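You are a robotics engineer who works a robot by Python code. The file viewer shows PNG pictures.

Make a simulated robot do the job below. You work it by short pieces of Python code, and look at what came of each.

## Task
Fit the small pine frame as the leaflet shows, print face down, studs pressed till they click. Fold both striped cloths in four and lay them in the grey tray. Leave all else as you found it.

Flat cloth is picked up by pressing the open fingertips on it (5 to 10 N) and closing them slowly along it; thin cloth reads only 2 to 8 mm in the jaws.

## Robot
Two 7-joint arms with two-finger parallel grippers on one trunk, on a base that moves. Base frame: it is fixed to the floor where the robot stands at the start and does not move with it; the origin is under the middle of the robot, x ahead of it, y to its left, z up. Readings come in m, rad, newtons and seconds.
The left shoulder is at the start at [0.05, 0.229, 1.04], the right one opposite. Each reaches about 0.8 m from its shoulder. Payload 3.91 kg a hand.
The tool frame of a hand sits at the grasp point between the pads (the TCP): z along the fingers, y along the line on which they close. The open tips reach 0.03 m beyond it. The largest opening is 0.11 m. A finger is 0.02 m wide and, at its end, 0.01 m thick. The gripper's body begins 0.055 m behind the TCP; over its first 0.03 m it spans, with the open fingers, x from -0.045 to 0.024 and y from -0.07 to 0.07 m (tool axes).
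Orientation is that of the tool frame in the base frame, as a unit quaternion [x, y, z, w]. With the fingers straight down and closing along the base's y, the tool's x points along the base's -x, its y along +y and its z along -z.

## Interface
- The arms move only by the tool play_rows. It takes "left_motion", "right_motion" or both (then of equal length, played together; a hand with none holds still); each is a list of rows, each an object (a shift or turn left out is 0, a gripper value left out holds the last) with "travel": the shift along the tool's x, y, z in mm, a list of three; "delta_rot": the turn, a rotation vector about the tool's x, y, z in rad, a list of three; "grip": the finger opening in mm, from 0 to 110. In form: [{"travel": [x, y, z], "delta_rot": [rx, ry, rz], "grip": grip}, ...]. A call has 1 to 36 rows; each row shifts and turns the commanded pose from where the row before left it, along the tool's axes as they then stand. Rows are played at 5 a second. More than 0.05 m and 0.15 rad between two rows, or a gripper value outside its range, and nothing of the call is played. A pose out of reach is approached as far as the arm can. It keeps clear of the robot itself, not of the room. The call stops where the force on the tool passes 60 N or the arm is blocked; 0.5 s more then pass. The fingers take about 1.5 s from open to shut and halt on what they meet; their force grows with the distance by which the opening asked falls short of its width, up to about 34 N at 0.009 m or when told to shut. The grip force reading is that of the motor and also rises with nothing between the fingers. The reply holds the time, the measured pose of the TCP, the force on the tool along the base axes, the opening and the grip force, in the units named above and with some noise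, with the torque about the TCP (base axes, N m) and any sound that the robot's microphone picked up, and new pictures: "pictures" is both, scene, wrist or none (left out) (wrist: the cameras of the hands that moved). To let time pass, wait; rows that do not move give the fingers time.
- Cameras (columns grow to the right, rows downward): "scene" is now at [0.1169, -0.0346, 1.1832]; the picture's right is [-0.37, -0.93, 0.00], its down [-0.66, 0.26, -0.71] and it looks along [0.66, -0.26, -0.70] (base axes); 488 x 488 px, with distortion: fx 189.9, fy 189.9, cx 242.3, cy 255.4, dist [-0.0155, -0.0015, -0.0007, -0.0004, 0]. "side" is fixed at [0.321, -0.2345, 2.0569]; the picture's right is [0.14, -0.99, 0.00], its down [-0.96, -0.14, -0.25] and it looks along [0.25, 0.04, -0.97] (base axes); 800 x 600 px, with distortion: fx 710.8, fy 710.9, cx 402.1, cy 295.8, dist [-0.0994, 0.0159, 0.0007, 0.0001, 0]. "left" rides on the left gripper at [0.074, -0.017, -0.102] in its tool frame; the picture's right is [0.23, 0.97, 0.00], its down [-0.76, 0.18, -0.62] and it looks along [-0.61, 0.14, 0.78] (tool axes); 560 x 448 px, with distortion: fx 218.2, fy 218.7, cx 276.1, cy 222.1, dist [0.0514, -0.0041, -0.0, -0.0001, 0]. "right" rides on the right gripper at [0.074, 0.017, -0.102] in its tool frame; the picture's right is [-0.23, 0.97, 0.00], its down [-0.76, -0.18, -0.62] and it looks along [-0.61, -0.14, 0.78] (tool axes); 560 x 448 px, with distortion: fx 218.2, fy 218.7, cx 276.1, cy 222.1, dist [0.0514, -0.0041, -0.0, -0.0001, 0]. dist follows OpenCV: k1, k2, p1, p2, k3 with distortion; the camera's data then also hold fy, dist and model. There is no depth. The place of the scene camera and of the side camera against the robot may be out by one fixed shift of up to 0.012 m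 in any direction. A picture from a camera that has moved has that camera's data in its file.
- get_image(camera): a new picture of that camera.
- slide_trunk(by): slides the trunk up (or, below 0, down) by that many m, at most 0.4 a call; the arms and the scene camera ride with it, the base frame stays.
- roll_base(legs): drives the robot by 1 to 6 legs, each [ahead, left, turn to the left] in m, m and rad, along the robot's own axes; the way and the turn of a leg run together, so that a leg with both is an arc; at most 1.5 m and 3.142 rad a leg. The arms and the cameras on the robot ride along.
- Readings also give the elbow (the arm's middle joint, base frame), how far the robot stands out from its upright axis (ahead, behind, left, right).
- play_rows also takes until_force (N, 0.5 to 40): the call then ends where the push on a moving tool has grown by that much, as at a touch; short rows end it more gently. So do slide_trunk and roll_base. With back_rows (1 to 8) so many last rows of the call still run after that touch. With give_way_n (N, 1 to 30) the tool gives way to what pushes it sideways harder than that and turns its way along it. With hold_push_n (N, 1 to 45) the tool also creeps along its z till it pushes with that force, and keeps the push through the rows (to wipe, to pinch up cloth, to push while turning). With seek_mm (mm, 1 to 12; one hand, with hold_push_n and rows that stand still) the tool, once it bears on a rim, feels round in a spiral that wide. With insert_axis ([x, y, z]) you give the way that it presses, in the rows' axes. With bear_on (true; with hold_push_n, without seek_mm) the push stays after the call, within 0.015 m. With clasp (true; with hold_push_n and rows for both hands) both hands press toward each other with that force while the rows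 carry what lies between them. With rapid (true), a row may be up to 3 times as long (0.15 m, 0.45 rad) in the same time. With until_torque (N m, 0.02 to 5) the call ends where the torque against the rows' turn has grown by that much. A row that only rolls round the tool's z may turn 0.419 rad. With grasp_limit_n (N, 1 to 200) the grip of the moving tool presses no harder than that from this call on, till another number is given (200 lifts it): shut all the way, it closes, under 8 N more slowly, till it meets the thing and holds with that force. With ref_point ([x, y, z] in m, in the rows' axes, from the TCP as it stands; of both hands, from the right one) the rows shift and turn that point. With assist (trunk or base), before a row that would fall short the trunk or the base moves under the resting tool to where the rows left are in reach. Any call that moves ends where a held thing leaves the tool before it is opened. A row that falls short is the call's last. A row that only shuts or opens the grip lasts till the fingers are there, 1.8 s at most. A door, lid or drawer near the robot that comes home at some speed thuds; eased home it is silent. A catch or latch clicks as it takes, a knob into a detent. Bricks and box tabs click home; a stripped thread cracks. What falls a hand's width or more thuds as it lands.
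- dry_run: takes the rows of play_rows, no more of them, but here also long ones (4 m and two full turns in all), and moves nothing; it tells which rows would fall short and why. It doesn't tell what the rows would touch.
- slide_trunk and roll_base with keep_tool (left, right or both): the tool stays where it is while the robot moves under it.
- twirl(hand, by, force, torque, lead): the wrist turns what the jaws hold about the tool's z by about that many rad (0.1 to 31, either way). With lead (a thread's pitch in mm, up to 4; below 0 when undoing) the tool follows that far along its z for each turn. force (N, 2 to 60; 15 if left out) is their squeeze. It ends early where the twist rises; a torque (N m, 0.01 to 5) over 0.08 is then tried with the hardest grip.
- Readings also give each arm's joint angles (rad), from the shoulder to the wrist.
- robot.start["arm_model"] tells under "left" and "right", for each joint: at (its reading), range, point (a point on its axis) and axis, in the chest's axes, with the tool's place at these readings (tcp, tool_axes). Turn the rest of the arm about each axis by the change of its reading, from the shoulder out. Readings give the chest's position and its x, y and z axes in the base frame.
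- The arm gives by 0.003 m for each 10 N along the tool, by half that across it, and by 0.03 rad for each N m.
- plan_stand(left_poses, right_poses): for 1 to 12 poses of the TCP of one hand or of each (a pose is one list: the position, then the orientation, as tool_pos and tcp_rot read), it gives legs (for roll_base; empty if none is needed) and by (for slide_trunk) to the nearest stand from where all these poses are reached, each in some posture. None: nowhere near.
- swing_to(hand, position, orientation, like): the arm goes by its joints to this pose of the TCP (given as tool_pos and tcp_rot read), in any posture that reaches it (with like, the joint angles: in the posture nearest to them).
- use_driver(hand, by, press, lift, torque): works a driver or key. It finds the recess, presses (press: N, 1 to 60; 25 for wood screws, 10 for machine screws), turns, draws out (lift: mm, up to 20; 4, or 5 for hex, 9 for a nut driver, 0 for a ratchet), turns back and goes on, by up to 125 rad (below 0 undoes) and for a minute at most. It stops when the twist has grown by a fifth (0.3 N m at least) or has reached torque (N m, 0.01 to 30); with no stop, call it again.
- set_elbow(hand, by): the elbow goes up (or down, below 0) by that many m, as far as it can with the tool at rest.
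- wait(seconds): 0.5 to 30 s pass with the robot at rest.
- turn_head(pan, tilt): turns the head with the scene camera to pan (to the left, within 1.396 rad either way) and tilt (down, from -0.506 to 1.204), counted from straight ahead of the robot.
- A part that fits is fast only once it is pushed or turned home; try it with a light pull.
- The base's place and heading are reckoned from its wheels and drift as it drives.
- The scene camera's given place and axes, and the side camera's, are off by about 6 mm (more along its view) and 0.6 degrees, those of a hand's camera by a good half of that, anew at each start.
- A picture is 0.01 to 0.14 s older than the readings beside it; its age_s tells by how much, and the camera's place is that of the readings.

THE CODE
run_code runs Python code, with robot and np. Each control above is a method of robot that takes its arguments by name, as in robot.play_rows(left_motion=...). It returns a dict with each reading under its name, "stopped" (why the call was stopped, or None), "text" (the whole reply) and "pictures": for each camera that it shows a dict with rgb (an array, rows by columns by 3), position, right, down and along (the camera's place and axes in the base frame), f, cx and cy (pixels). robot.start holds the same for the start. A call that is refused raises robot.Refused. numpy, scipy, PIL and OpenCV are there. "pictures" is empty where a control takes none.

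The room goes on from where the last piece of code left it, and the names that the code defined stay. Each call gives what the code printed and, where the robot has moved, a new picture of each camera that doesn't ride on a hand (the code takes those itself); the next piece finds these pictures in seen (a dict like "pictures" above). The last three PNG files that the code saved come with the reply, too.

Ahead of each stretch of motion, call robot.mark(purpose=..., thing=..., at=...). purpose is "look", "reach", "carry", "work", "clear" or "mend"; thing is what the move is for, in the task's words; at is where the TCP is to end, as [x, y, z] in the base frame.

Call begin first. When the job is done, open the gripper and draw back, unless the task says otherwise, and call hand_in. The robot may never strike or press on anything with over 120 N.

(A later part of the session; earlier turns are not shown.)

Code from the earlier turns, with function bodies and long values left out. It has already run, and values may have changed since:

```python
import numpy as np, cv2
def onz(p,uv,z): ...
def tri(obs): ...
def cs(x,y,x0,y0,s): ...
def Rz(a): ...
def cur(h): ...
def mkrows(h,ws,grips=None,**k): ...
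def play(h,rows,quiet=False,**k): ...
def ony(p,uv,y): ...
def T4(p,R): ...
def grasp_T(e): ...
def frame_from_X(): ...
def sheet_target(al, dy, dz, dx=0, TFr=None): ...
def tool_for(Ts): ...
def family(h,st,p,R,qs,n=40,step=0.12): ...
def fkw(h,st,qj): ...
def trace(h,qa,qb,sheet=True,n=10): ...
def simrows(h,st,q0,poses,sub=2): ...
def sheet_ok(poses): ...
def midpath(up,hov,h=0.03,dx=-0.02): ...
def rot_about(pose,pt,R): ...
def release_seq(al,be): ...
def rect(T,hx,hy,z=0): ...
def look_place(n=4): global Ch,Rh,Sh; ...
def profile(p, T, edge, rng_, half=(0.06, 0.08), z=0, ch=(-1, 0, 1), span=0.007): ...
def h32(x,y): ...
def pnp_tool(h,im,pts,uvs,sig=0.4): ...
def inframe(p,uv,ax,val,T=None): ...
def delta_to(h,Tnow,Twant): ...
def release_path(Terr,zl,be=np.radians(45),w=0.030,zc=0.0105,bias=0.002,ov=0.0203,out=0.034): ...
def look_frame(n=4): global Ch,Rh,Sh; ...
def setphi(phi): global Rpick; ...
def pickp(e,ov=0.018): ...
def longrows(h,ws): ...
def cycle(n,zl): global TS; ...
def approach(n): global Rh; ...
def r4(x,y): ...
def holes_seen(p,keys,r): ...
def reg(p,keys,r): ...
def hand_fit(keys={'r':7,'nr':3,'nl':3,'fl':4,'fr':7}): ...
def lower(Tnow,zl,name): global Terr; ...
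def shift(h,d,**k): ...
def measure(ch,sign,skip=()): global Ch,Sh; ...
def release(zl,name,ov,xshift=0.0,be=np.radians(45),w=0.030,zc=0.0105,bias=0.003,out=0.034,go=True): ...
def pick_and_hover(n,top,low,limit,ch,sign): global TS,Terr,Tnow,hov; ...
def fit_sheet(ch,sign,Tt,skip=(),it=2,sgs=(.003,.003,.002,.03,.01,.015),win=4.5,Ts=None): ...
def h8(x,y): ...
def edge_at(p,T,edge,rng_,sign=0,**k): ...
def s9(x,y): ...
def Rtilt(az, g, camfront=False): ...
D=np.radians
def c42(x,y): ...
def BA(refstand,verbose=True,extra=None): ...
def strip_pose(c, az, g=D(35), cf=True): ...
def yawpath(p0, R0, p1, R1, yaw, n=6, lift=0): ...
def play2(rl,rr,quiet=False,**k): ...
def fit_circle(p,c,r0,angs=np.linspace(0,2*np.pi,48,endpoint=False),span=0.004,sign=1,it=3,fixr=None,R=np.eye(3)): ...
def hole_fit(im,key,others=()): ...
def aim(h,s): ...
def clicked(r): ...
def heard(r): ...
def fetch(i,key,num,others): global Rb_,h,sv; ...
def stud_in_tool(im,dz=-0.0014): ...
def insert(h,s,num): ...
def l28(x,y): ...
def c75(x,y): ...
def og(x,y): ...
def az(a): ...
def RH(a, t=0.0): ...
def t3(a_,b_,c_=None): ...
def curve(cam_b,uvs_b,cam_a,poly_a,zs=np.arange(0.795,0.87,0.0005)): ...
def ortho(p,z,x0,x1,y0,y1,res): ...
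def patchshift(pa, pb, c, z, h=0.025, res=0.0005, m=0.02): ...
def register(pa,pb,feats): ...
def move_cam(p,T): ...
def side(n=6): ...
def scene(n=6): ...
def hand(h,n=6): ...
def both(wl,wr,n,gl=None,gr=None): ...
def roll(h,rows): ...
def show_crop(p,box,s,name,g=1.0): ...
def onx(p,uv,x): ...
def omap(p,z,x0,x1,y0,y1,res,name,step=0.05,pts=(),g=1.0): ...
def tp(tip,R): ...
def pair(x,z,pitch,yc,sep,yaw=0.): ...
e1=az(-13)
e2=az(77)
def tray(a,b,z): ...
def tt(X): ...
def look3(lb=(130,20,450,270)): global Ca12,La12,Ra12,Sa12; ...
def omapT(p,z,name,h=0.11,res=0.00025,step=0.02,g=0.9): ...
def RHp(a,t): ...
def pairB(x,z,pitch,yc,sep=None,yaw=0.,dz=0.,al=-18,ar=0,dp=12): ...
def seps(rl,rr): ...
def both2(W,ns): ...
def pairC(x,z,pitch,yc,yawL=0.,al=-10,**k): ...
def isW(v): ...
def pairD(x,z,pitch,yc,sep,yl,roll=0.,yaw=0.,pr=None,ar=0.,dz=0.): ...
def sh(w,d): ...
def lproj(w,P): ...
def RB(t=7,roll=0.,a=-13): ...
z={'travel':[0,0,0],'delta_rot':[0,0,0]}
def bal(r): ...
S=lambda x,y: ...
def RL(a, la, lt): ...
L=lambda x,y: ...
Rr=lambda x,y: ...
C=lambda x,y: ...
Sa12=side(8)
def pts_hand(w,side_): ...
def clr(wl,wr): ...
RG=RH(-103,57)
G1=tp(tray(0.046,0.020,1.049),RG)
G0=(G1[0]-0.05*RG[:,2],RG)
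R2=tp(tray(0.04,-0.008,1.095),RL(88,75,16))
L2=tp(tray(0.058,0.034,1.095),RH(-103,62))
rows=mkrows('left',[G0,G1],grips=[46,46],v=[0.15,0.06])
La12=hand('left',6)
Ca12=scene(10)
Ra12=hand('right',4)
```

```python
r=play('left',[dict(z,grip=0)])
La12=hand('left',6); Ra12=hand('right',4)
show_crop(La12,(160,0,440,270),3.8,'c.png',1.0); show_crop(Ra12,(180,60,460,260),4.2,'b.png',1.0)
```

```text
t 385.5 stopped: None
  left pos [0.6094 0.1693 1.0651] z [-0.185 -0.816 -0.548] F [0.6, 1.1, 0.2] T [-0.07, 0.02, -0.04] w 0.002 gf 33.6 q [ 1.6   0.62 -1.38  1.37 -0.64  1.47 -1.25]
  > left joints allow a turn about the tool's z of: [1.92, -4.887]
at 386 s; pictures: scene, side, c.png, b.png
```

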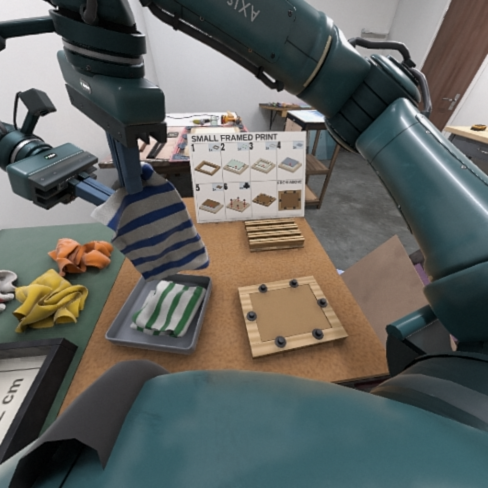

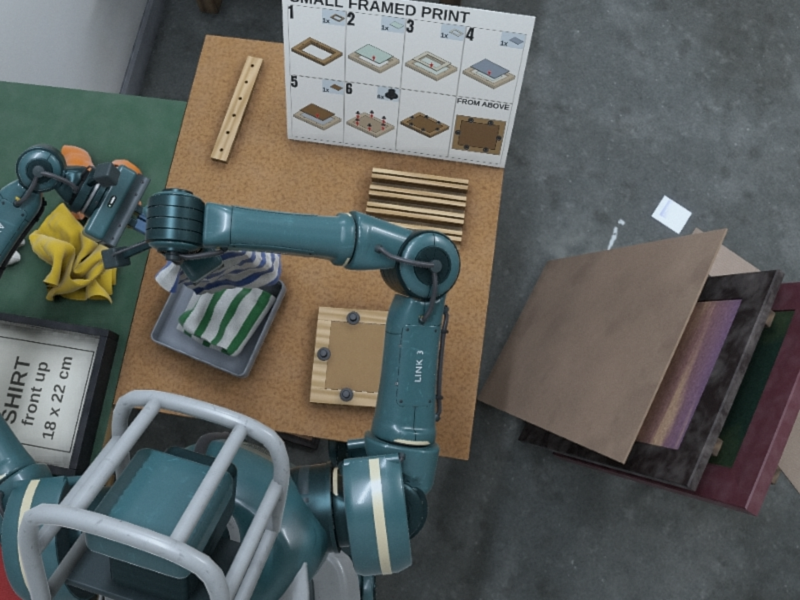

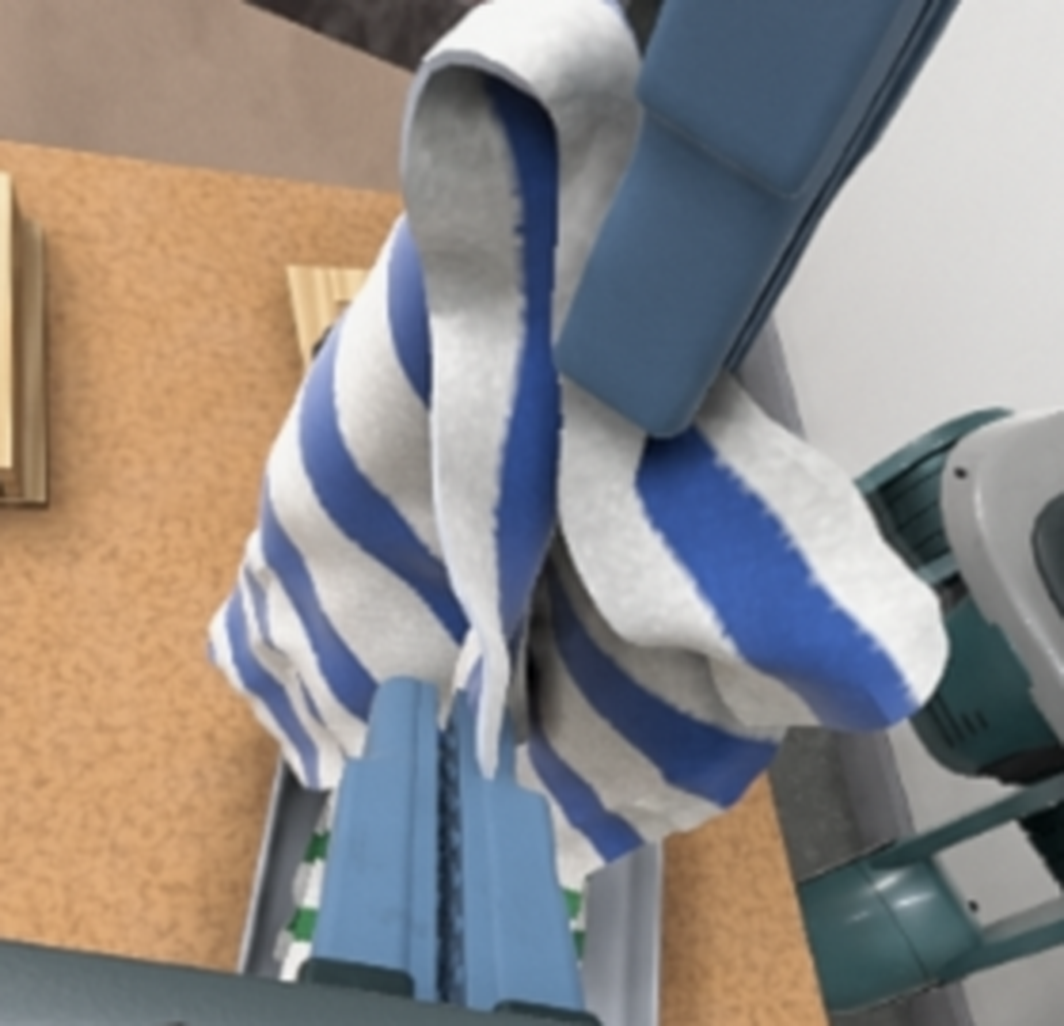

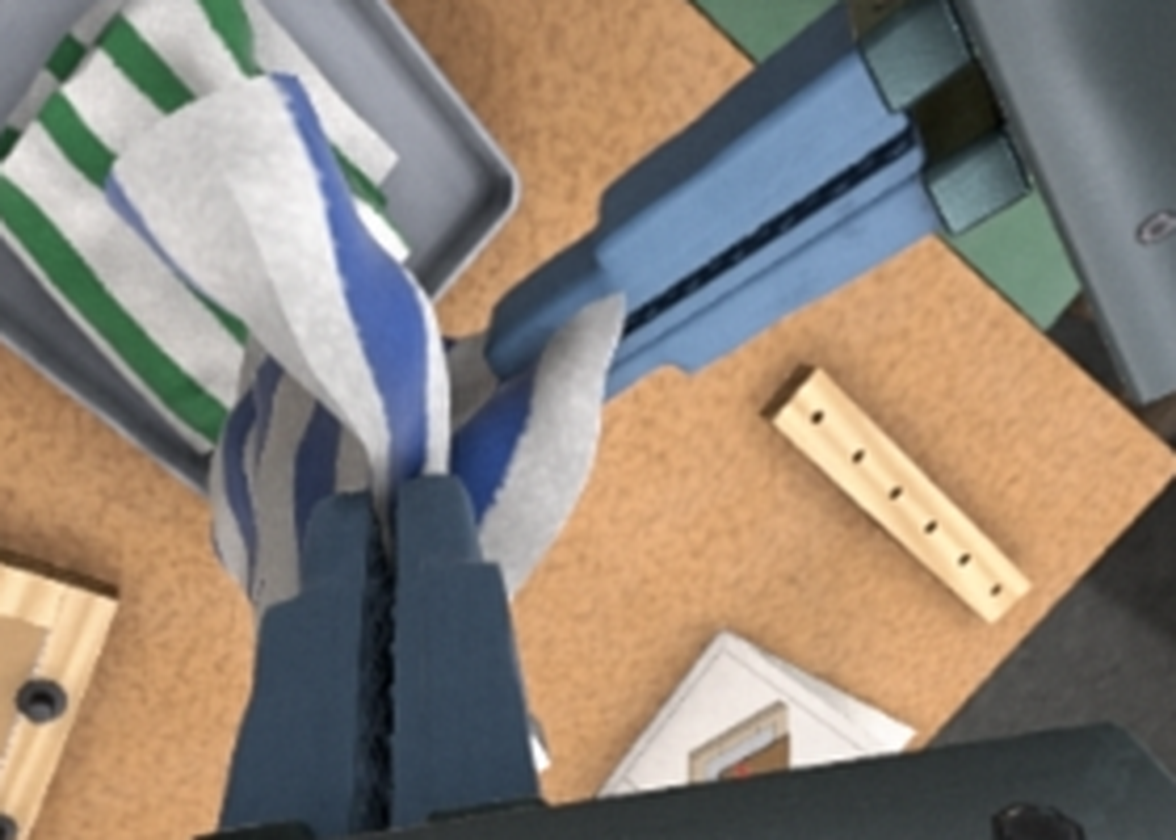

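```python
R1=tp(tray(0.036,-0.015,1.095),RL(112,68,16)); L1=tp(tray(0.053,0.027,1.072),RH(-103,59.5))
R2=tp(tray(0.04,-0.010,1.095),RL(88,75,16)); L2=tp(tray(0.058,0.033,1.095),RH(-103,62))
print(clr(L1,R1),clr(L2,R2))
rl,rr=both2([(L1,R1),(L2,R2)],[4,4]); d=robot.dry_run(left_motion=rl,right_motion=rr); print(d['text'])
if 'every row' in d['text']:
    r=play2(rl,rr)
    La12=hand('left',6); Ca12=scene(10); Ra12=hand('right',4); Sa12=side(6)
    show_crop(La12,(160,40,440,270),4.2,'c.png',1.0); show_crop(Ra12,(160,60,440,260),4.2,'b.png',1.0); show_crop(Ca12,(70,140,230,300),7,'a.png',0.7)
```

```text
(np.float64(0.026), array([0.011, 0.014, 0.03 ]), array([0.011, 0.014, 0.03 ])) (np.float64(0.026), array([0.011, 0.014, 0.03 ]), array([0.011, 0.014, 0.03 ]))
every row is in reach
t 388.0 stopped: None
  left pos [0.6229 0.1778 1.1067] z [-0.207 -0.858 -0.47 ] F [-1.2, -3.9, -3.4] T [-0.04, 0.03, -0.06] w 0.002 gf 33.8 q [ 1.63  0.56 -1.32  1.22 -0.56  1.57 -1.25]
  right pos [0.5889 0.111  1.1242] z [ 0.077  0.276 -0.958] F [1.1, 5.2, 2.7] T [0.16, -0.21, 0.04] w 0.0029 gf 34.6 q [ 1.87  0.29 -1.26  1.58 -1.36  1.68  0.09]
  > left joints allow a turn about the tool's z of: [1.92, -4.887]
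  > right joints allow a turn about the tool's z of: [2.967, -2.967]
  elbows [0.388, 0.4331, 1.114] [0.5791, -0.2181, 1.1881] chest z 1.0929
at 389 s; pictures: scene, side, c.png, b.png, a.png
```

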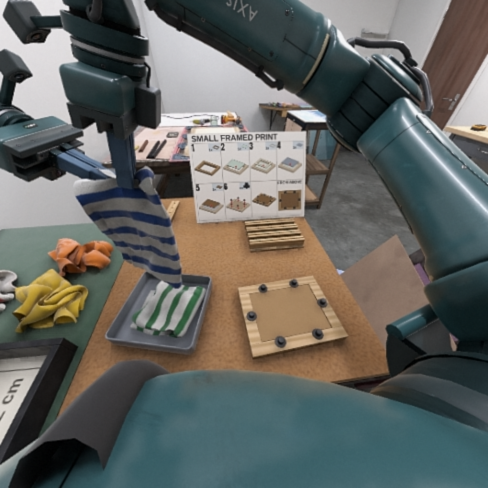

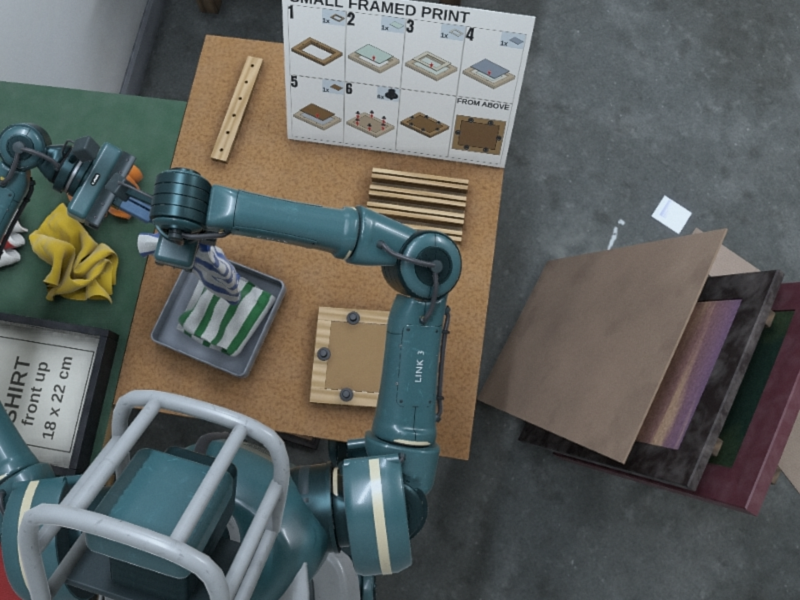

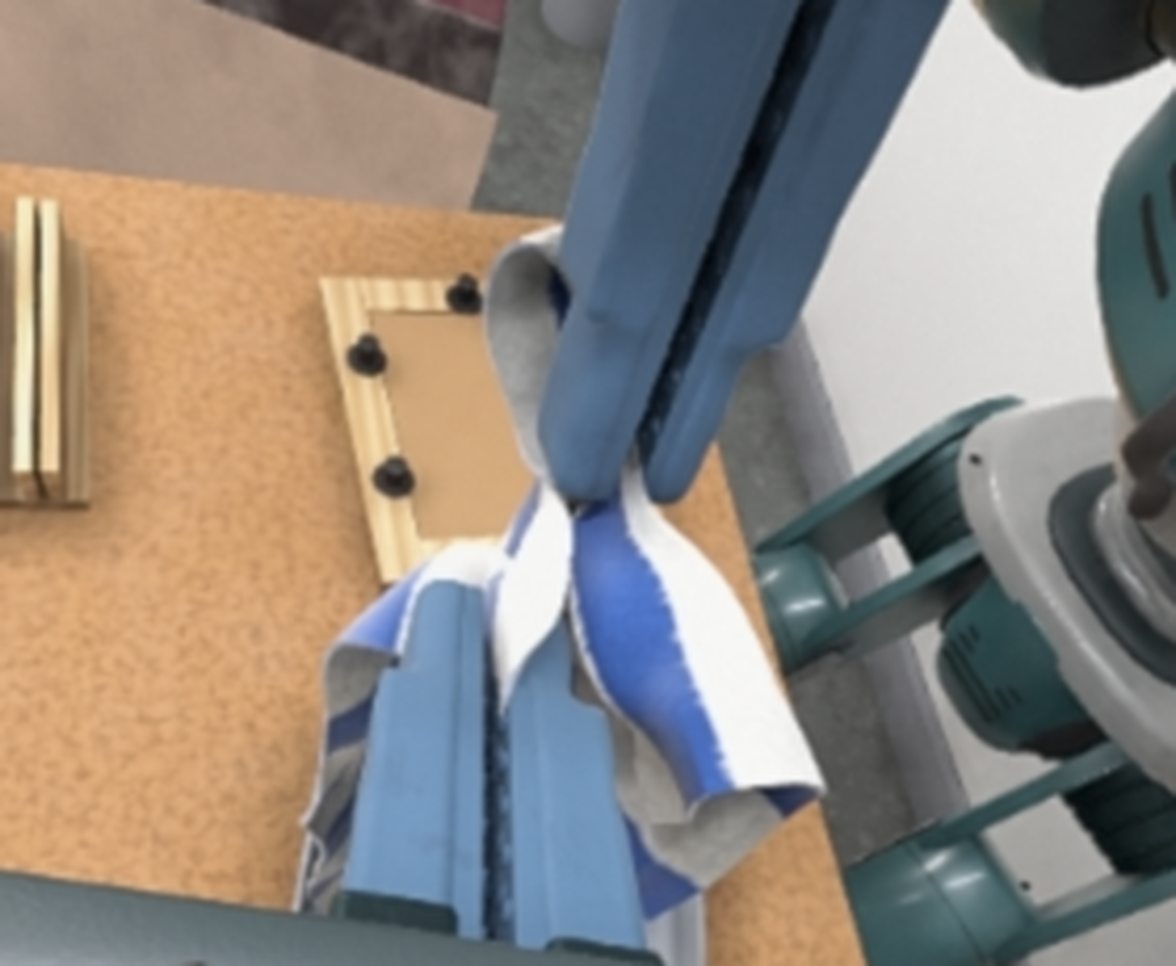

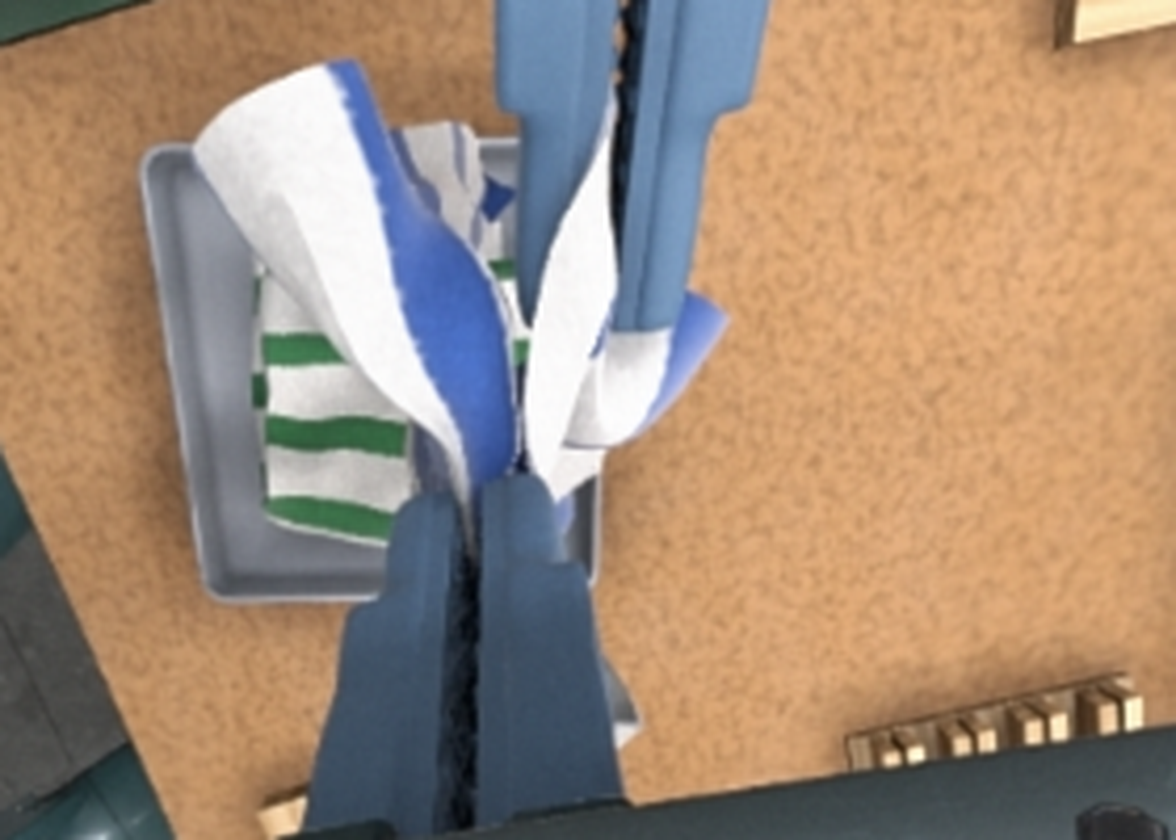

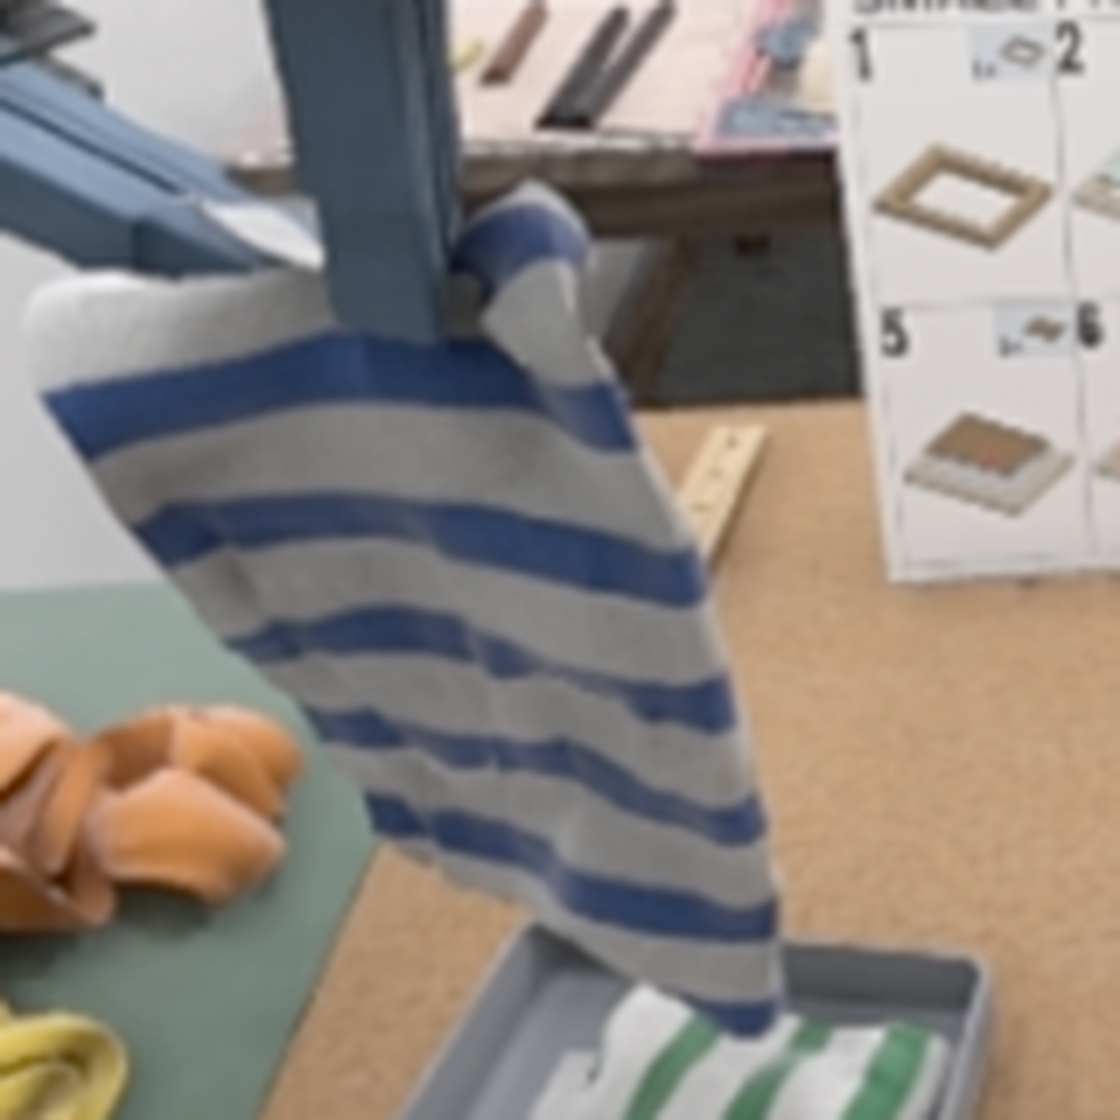

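```python
Sa12=side(10); La12=hand('left',8); Ra12=hand('right',6)
show_crop(Sa12,(130,215,270,325),8,'a.png',0.8); show_crop(La12,(200,150,380,280),6.5,'c.png',0.9); show_crop(Ra12,(220,70,360,260),6,'b.png',1.0)
```

```text
at 389 s; pictures: a.png, c.png, b.png
```

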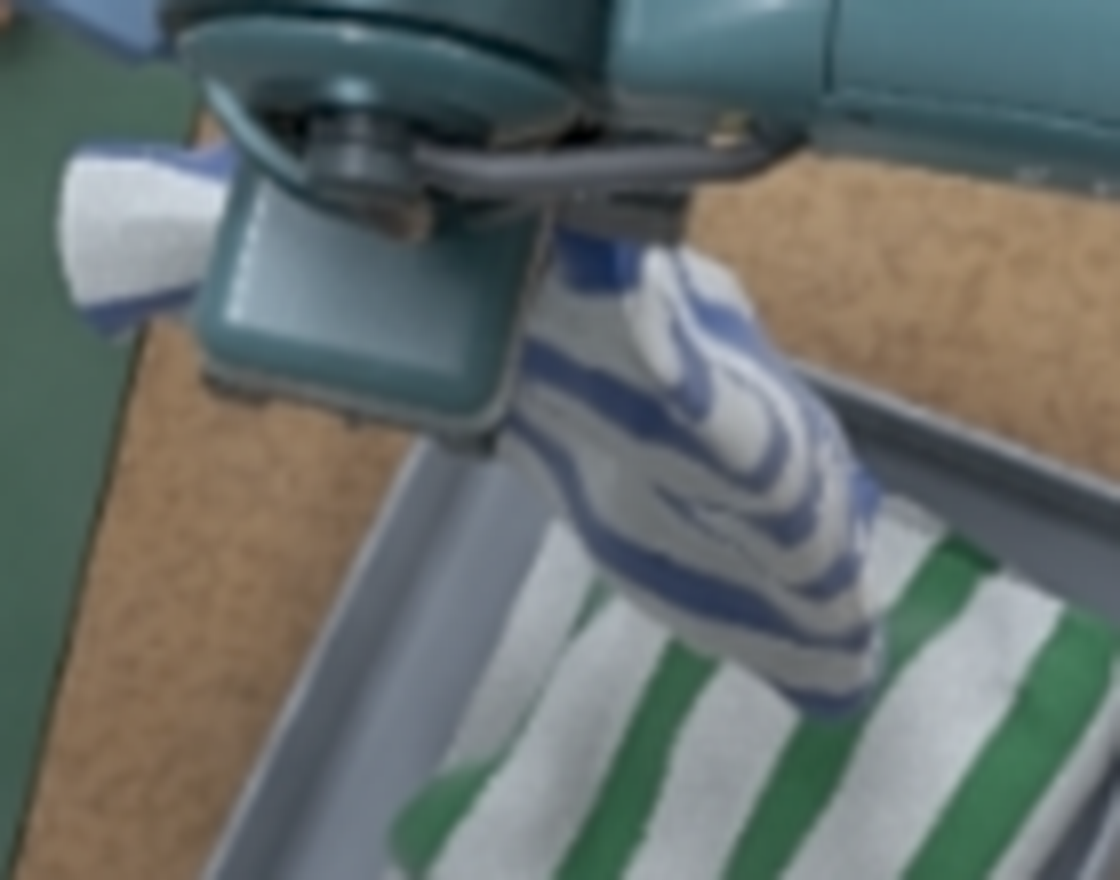

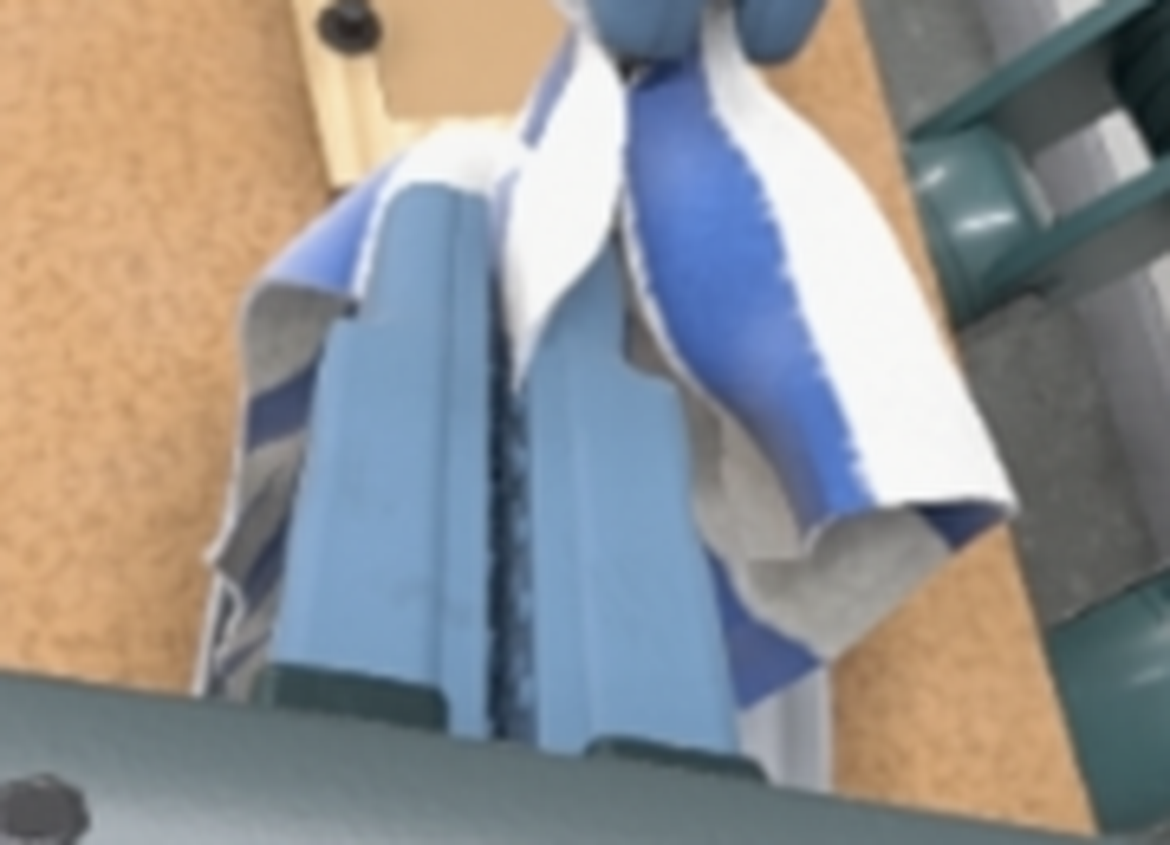

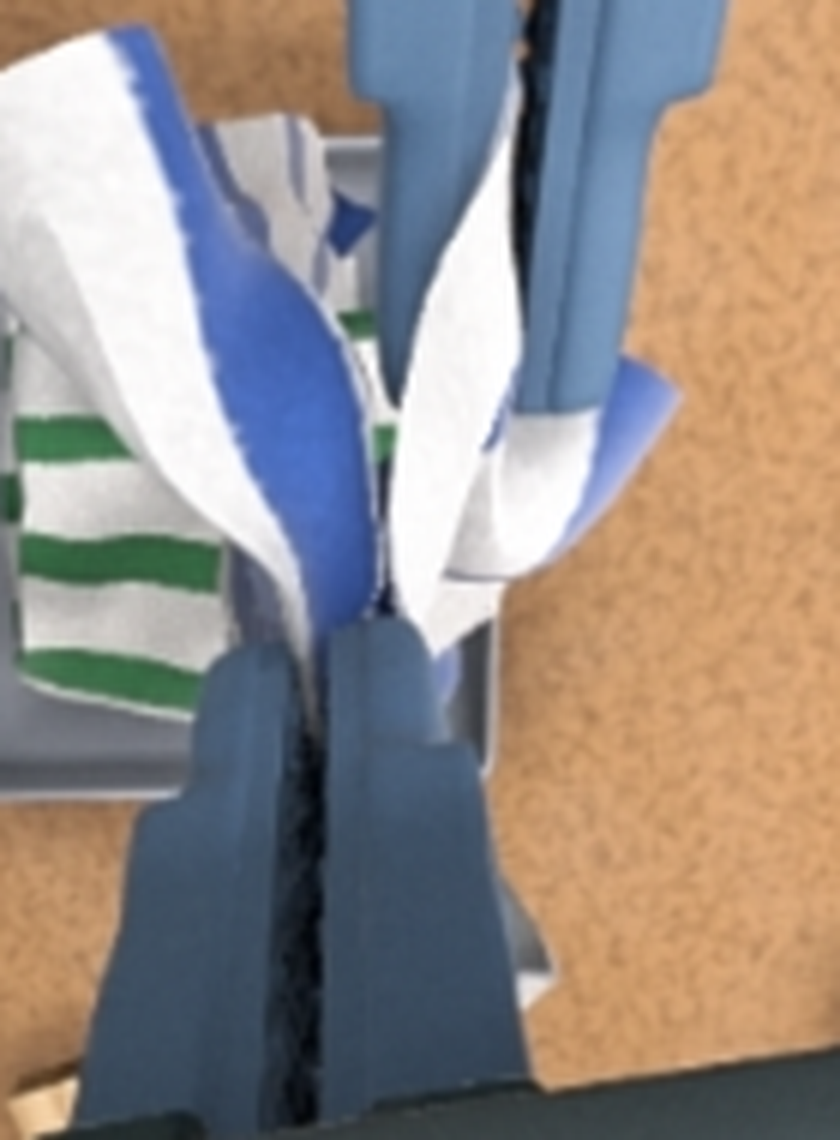

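```python
L=lambda x,y:(La12,cs(x,y,200,150,6.5)); Rr=lambda x,y:(Ra12,cs(x,y,220,70,6)); C=lambda x,y:(Ca12,cs(x,y,70,140,7)); S=lambda x,y:(Sa12,cs(x,y,130,215,8))
for nm,obs in (('DE far 2b',[L(352,297),Rr(620,355)]),('DE far 2a',[L(262,280),Rr(682,398)]),('E',[L(518,395),Rr(517,60)]),('A',[L(750,560),Rr(330,345)]),('AB 1b',[L(875,503),Rr(107,32)]),('AB far2b',[L(1010,510),C(45,398)]),('AB far3b',[L(825,662),C(133,530)]),
  ('fold7',[C(750,1030),S(830,712)]),('fold6',[C(775,920),S(868,640)]),('fold5',[C(760,820),S(850,575)]),('fold4',[C(730,705),S(812,510)]),('AB far 6',[C(372,815),Rr(292,118)]),('AB far 5',[C(318,725),Rr(207,127)])):
    X,e=tri(obs); print(nm,tt(X),e)
print('B',[tt(onz(*Rr(376,212),zz)) for zz in (0.88,0.9,0.92)])
for nm,uv in (('3',(246,420)),('k',(207,558)),('k2',(215,690))):
    print(nm,[tt(onz(*L(*uv),zz)) for zz in (1.06,1.03,1.0,0.96,0.92,0.89)])
for nm,uv in (('w',(500,585)),('b',(455,680))):
    print(nm,[tt(onz(*Rr(*uv),zz)) for zz in (1.06,1.03,1.0,0.96)])
for nm,uv in (('s1',(735,275)),('s2',(790,365)),('s3',(875,490))):
    print(nm,[tt(onz(*S(*uv),zz)) for zz in (1.03,1.0,0.96,0.92,0.88)])
```

```text
DE far 2b [0.0725 0.0288 1.0826] [np.float64(1.9), np.float64(1.9)]
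DE far 2a [0.0827 0.0236 1.0735] [np.float64(1.4), np.float64(1.4)]
E [0.0567 0.0522 1.1102] [np.float64(1.5), np.float64(1.5)]
A [0.0298 0.04   1.071 ] [np.float64(14.6), np.float64(14.6)]
AB 1b [0.0207 0.0558 1.1071] [np.float64(1.3), np.float64(1.3)]
AB far2b [0.0004 0.0479 1.0958] [np.float64(2.0), np.float64(2.0)]
AB far3b [0.0065 0.0554 1.0603] [np.float64(2.5), np.float64(2.5)]
fold7 [ 0.0102 -0.0446  0.8861] [np.float64(0.1), np.float64(0.1)]
fold6 [ 0.0211 -0.0585  0.9273] [np.float64(0.2), np.float64(0.2)]
fold5 [ 0.0263 -0.0611  0.9637] [np.float64(0.2), np.float64(0.2)]
fold4 [ 0.0291 -0.0615  1.0028] [np.float64(0.2), np.float64(0.2)]
AB far 6 [0.0367 0.0734 0.9387] [np.float64(2.8), np.float64(2.8)]
AB far 5 [0.0246 0.063  0.9858] [np.float64(5.2), np.float64(5.2)]
B [array([0.0535, 0.0649, 0.88  ]), array([0.0528, 0.0628, 0.9   ]), array([0.0521, 0.0606, 0.92  ])]
3 [array([0.0809, 0.0366, 1.06  ]), array([0.0821, 0.0228, 1.03  ]), array([0.0833, 0.0091, 1.    ]), array([ 0.0849, -0.0093,  0.96  ]), array([ 0.0865, -0.0276,  0.92  ]), array([ 0.0877, -0.0414,  0.89  ])]
k [array([0.0826, 0.0553, 1.06  ]), array([0.0841, 0.0449, 1.03  ]), array([0.0856, 0.0346, 1.    ]), array([0.0876, 0.0208, 0.96  ]), array([0.0896, 0.007 , 0.92  ]), array([ 0.091 , -0.0033,  0.89  ])]
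k2 [array([0.079 , 0.0709, 1.06  ]), array([0.0798, 0.0635, 1.03  ]), array([0.0807, 0.056 , 1.    ]), array([0.0818, 0.046 , 0.96  ]), array([0.0829, 0.0361, 0.92  ]), array([0.0837, 0.0286, 0.89  ])]
w [array([ 0.0638, -0.0002,  1.06  ]), array([ 0.0675, -0.0043,  1.03  ]), array([ 0.0712, -0.0085,  1.    ]), array([ 0.0761, -0.014 ,  0.96  ])]
b [array([ 0.0576, -0.0132,  1.06  ]), array([ 0.0603, -0.0195,  1.03  ]), array([ 0.0629, -0.0257,  1.    ]), array([ 0.0665, -0.034 ,  0.96  ])]
s1 [array([ 0.061 , -0.0374,  1.03  ]), array([ 0.0672, -0.0263,  1.    ]), array([ 0.0755, -0.0115,  0.96  ]), array([0.0838, 0.0034, 0.92  ]), array([0.0921, 0.0182, 0.88  ])]
s2 [array([ 0.0487, -0.0549,  1.03  ]), array([ 0.0545, -0.0443,  1.    ]), array([ 0.0623, -0.0301,  0.96  ]), array([ 0.0702, -0.016 ,  0.92  ]), array([ 0.078 , -0.0018,  0.88  ])]
s3 [array([ 0.0323, -0.0803,  1.03  ]), array([ 0.0377, -0.0705,  1.    ]), array([ 0.0449, -0.0573,  0.96  ]), array([ 0.0521, -0.0442,  0.92  ]), array([ 0.0592, -0.031 ,  0.88  ])]
at 389 s; pictures: none, as the robot has not moved
```

```python
def pairE(a,b,zz,yaw=0.,rel=(0.017,0.040,-0.003),ll=66,la=75,tw=0.):
    Q=Rz(D(yaw)); t=tray(a,b,zz); d=Q@(rel[0]*e1+rel[1]*e2+np.array([0,0,rel[2]]))
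    return tp(t+d,Q@RH(-103,ll)@Rz(D(tw))),tp(t,Q@RL(88,la,16))
W=[pairE(0.076,-0.016,1.068,14),pairE(0.074,-0.016,1.040,14),pairE(0.060,-0.016,1.024,13),pairE(0.034,-0.015,1.013,9),pairE(0.004,-0.013,0.996,4),pairE(-0.026,-0.011,0.970,0),pairE(-0.042,-0.010,0.940,-2)]
print([clr(*w)[0] for w in W])
rl,rr=both2(W,[4,3,2,2,2,2,3]); d=robot.dry_run(left_motion=rl,right_motion=rr); print(d['text'])
if 'every row' in d['text']:
    robot.mark(purpose='work',thing='blue striped cloth',at=[float(v) for v in W[-1][1][0]])
    r=play2(rl,rr)
    La12=hand('left',6); Ca12=scene(10); Sa12=side(8); Ra12=hand('right',6)
    show_crop(Ca12,(80,220,230,365),7.5,'a.png',0.75); show_crop(Ra12,(160,40,520,280),3.4,'b.png',1.0); show_crop(La12,(100,60,420,280),3.7,'c.png',0.9)
```

```text
[np.float64(0.023), np.float64(0.023), np.float64(0.023), np.float64(0.023), np.float64(0.023), np.float64(0.023), np.float64(0.023)]
every row is in reach
t 393.5 stopped: None
  left pos [0.5438 0.1945 0.9491] z [-0.235 -0.883 -0.406] F [-0.9, -3.5, -3.2] T [0.02, -0.01, 0.01] w 0.002 gf 34.0 q [ 1.3   0.84 -1.4   1.61 -0.6   1.36 -1.5 ]
  right pos [0.5085 0.1275 0.9681] z [ 0.086  0.265 -0.96 ] F [0.6, 5.5, 3.1] T [0.08, -0.23, 0.04] w 0.0029 gf 34.0 q [ 1.64  0.26 -1.44  1.97 -1.64  1.47  0.48]
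  > left joints allow a turn about the tool's z of: [1.745, -5.061]
  > right joints allow a turn about the tool's z of: [2.443, -3.491]
  elbows [0.3138, 0.485, 1.0369] [0.593, -0.2039, 1.116] chest z 1.0924
at 394 s; pictures: scene, side, a.png, b.png, c.png
```

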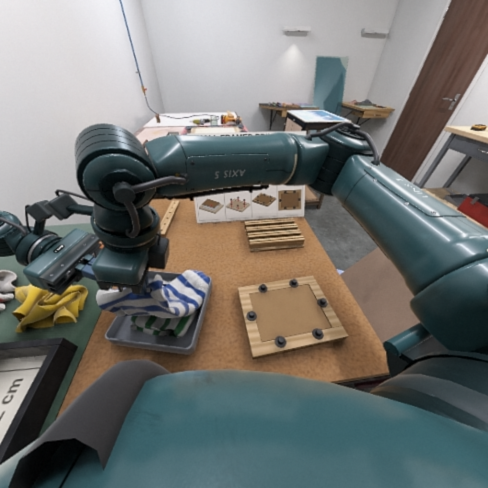

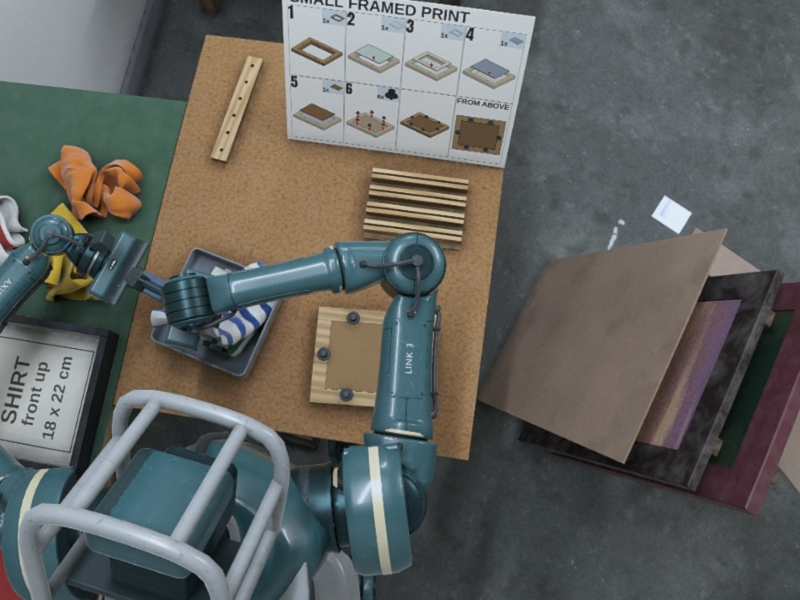

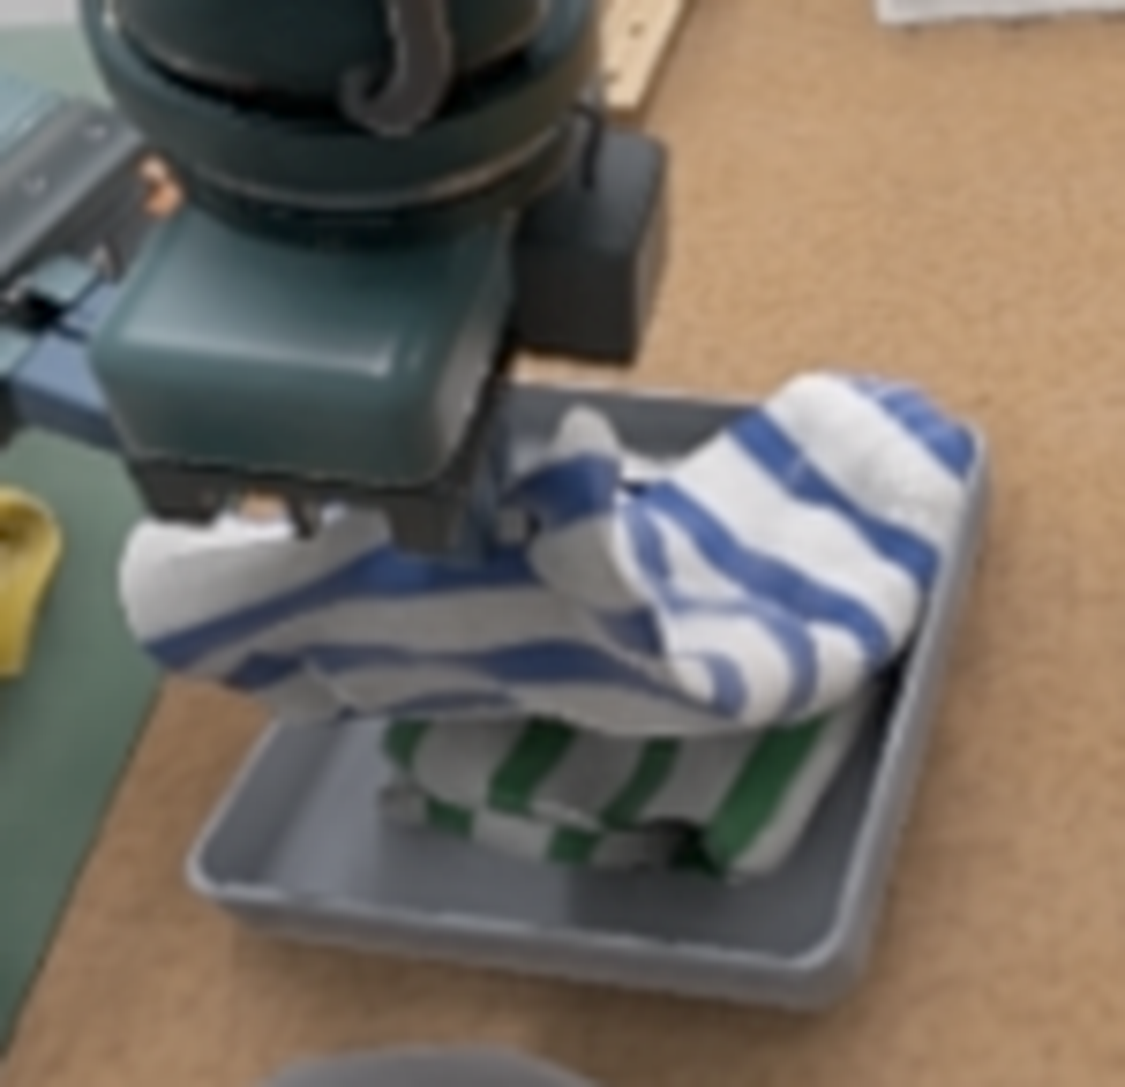

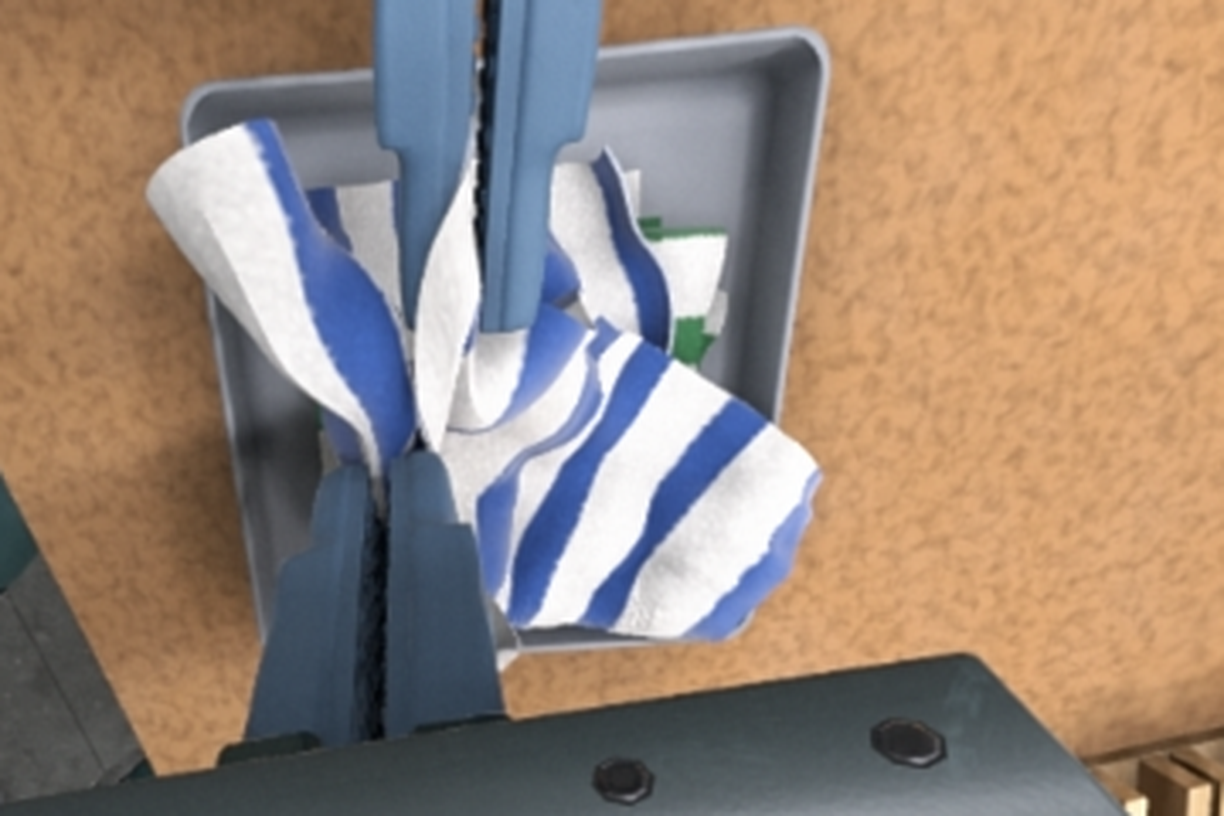

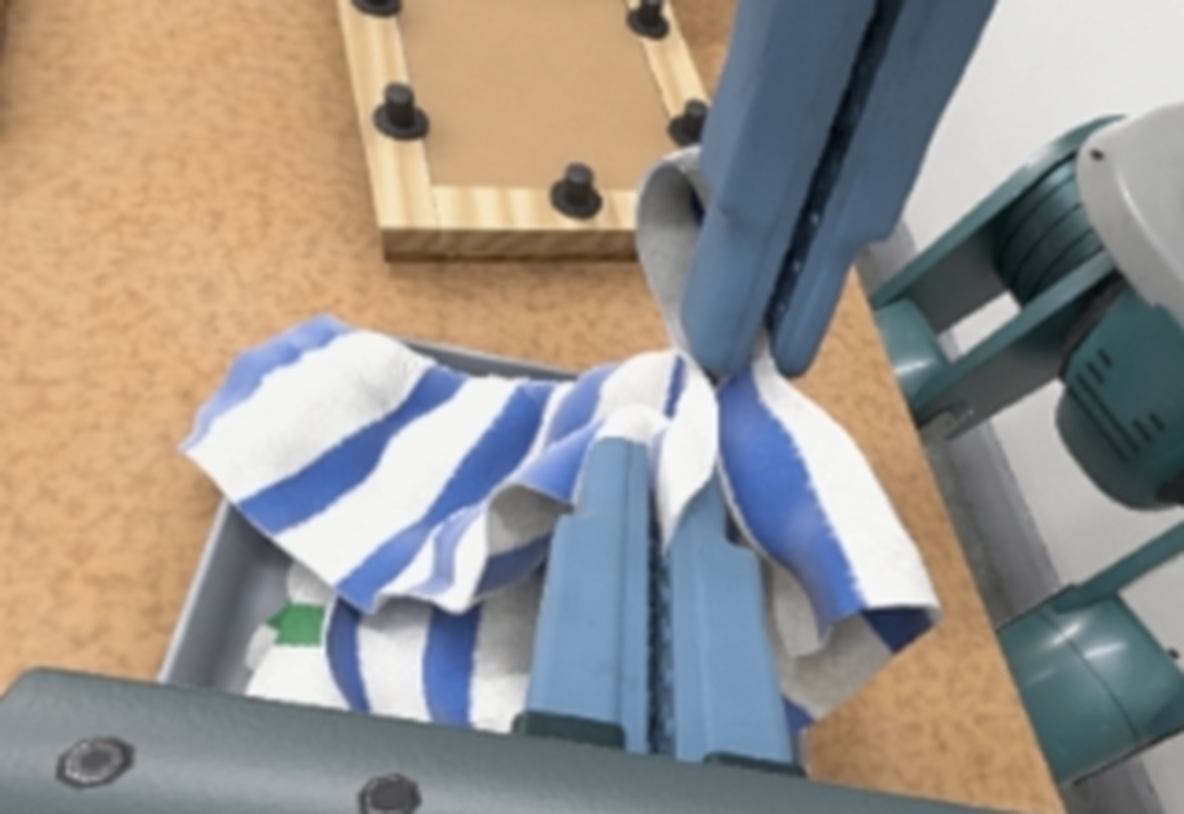

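```python
Rr=lambda x,y:(Ra12,cs(x,y,160,40,3.4)); C=lambda x,y:(Ca12,cs(x,y,80,220,7.5)); L=lambda x,y:(La12,cs(x,y,100,60,3.7))
for nm,obs in (('D(7b)',[Rr(820,472),L(182,448)]),('6 a',[Rr(767,420),L(237,503)]),('6 b',[Rr(735,398),L(273,535)]),('5 a',[Rr(672,358),L(338,588)]),('5 b',[Rr(643,338),L(372,612)]),('4',[Rr(603,322),L(440,600)]),('3',[Rr(590,365),L(490,590)]),
  ('7 roll',[Rr(715,638),L(325,316)]),('7 roll',[Rr(715,638),C(968,455)]),('6 roll',[Rr(597,625),C(930,575)]),('5 roll',[Rr(525,622),C(875,660)]),('AB curl',[Rr(670,300),L(328,650)])):
    X,e=tri(obs); print(nm,tt(X),e)
print('B',[tt(onz(*Rr(607,147),zz)) for zz in (0.825,0.835,0.845)])
print('AB edge',[tt(onz(*Rr(350,185),zz)) for zz in (0.84,0.86,0.88)])
show_crop(Ra12,(290,70,420,240),6.5,'b.png',1.15); show_crop(La12,(135,130,270,265),8,'c.png',1.15); show_crop(Sa12,(170,240,300,380),7,'a.png',0.8)
```

```text
D(7b) [ 0.1076 -0.0382  0.8267] [np.float64(0.3), np.float64(0.3)]
6 a [ 0.0847 -0.0179  0.8322] [np.float64(0.5), np.float64(0.5)]
6 b [ 0.0735 -0.0099  0.8304] [np.float64(0.2), np.float64(0.2)]
5 a [0.0518 0.0044 0.8294] [np.float64(0.4), np.float64(0.4)]
5 b [0.0407 0.0116 0.8315] [np.float64(0.9), np.float64(0.9)]
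4 [0.0194 0.0185 0.8604] [np.float64(1.6), np.float64(1.6)]
3 [0.0116 0.0095 0.8585] [np.float64(6.9), np.float64(6.9)]
7 roll [ 0.076  -0.0974  0.8327] [np.float64(1.5), np.float64(1.5)]
7 roll [ 0.0719 -0.0945  0.8369] [np.float64(0.7), np.float64(0.7)]
6 roll [ 0.0309 -0.0905  0.8263] [np.float64(1.0), np.float64(1.0)]
5 roll [-0.0002 -0.0837  0.8306] [np.float64(4.1), np.float64(4.1)]
AB curl [0.0518 0.0219 0.8226] [np.float64(0.6), np.float64(0.6)]
B [array([0.0291, 0.0654, 0.825 ]), array([0.0265, 0.0638, 0.835 ]), array([0.024 , 0.0623, 0.845 ])]
AB edge [array([-0.0489,  0.0594,  0.84  ]), array([-0.0481,  0.0567,  0.86  ]), array([-0.0474,  0.0539,  0.88  ])]
at 394 s; pictures: b.png, c.png, a.png
```

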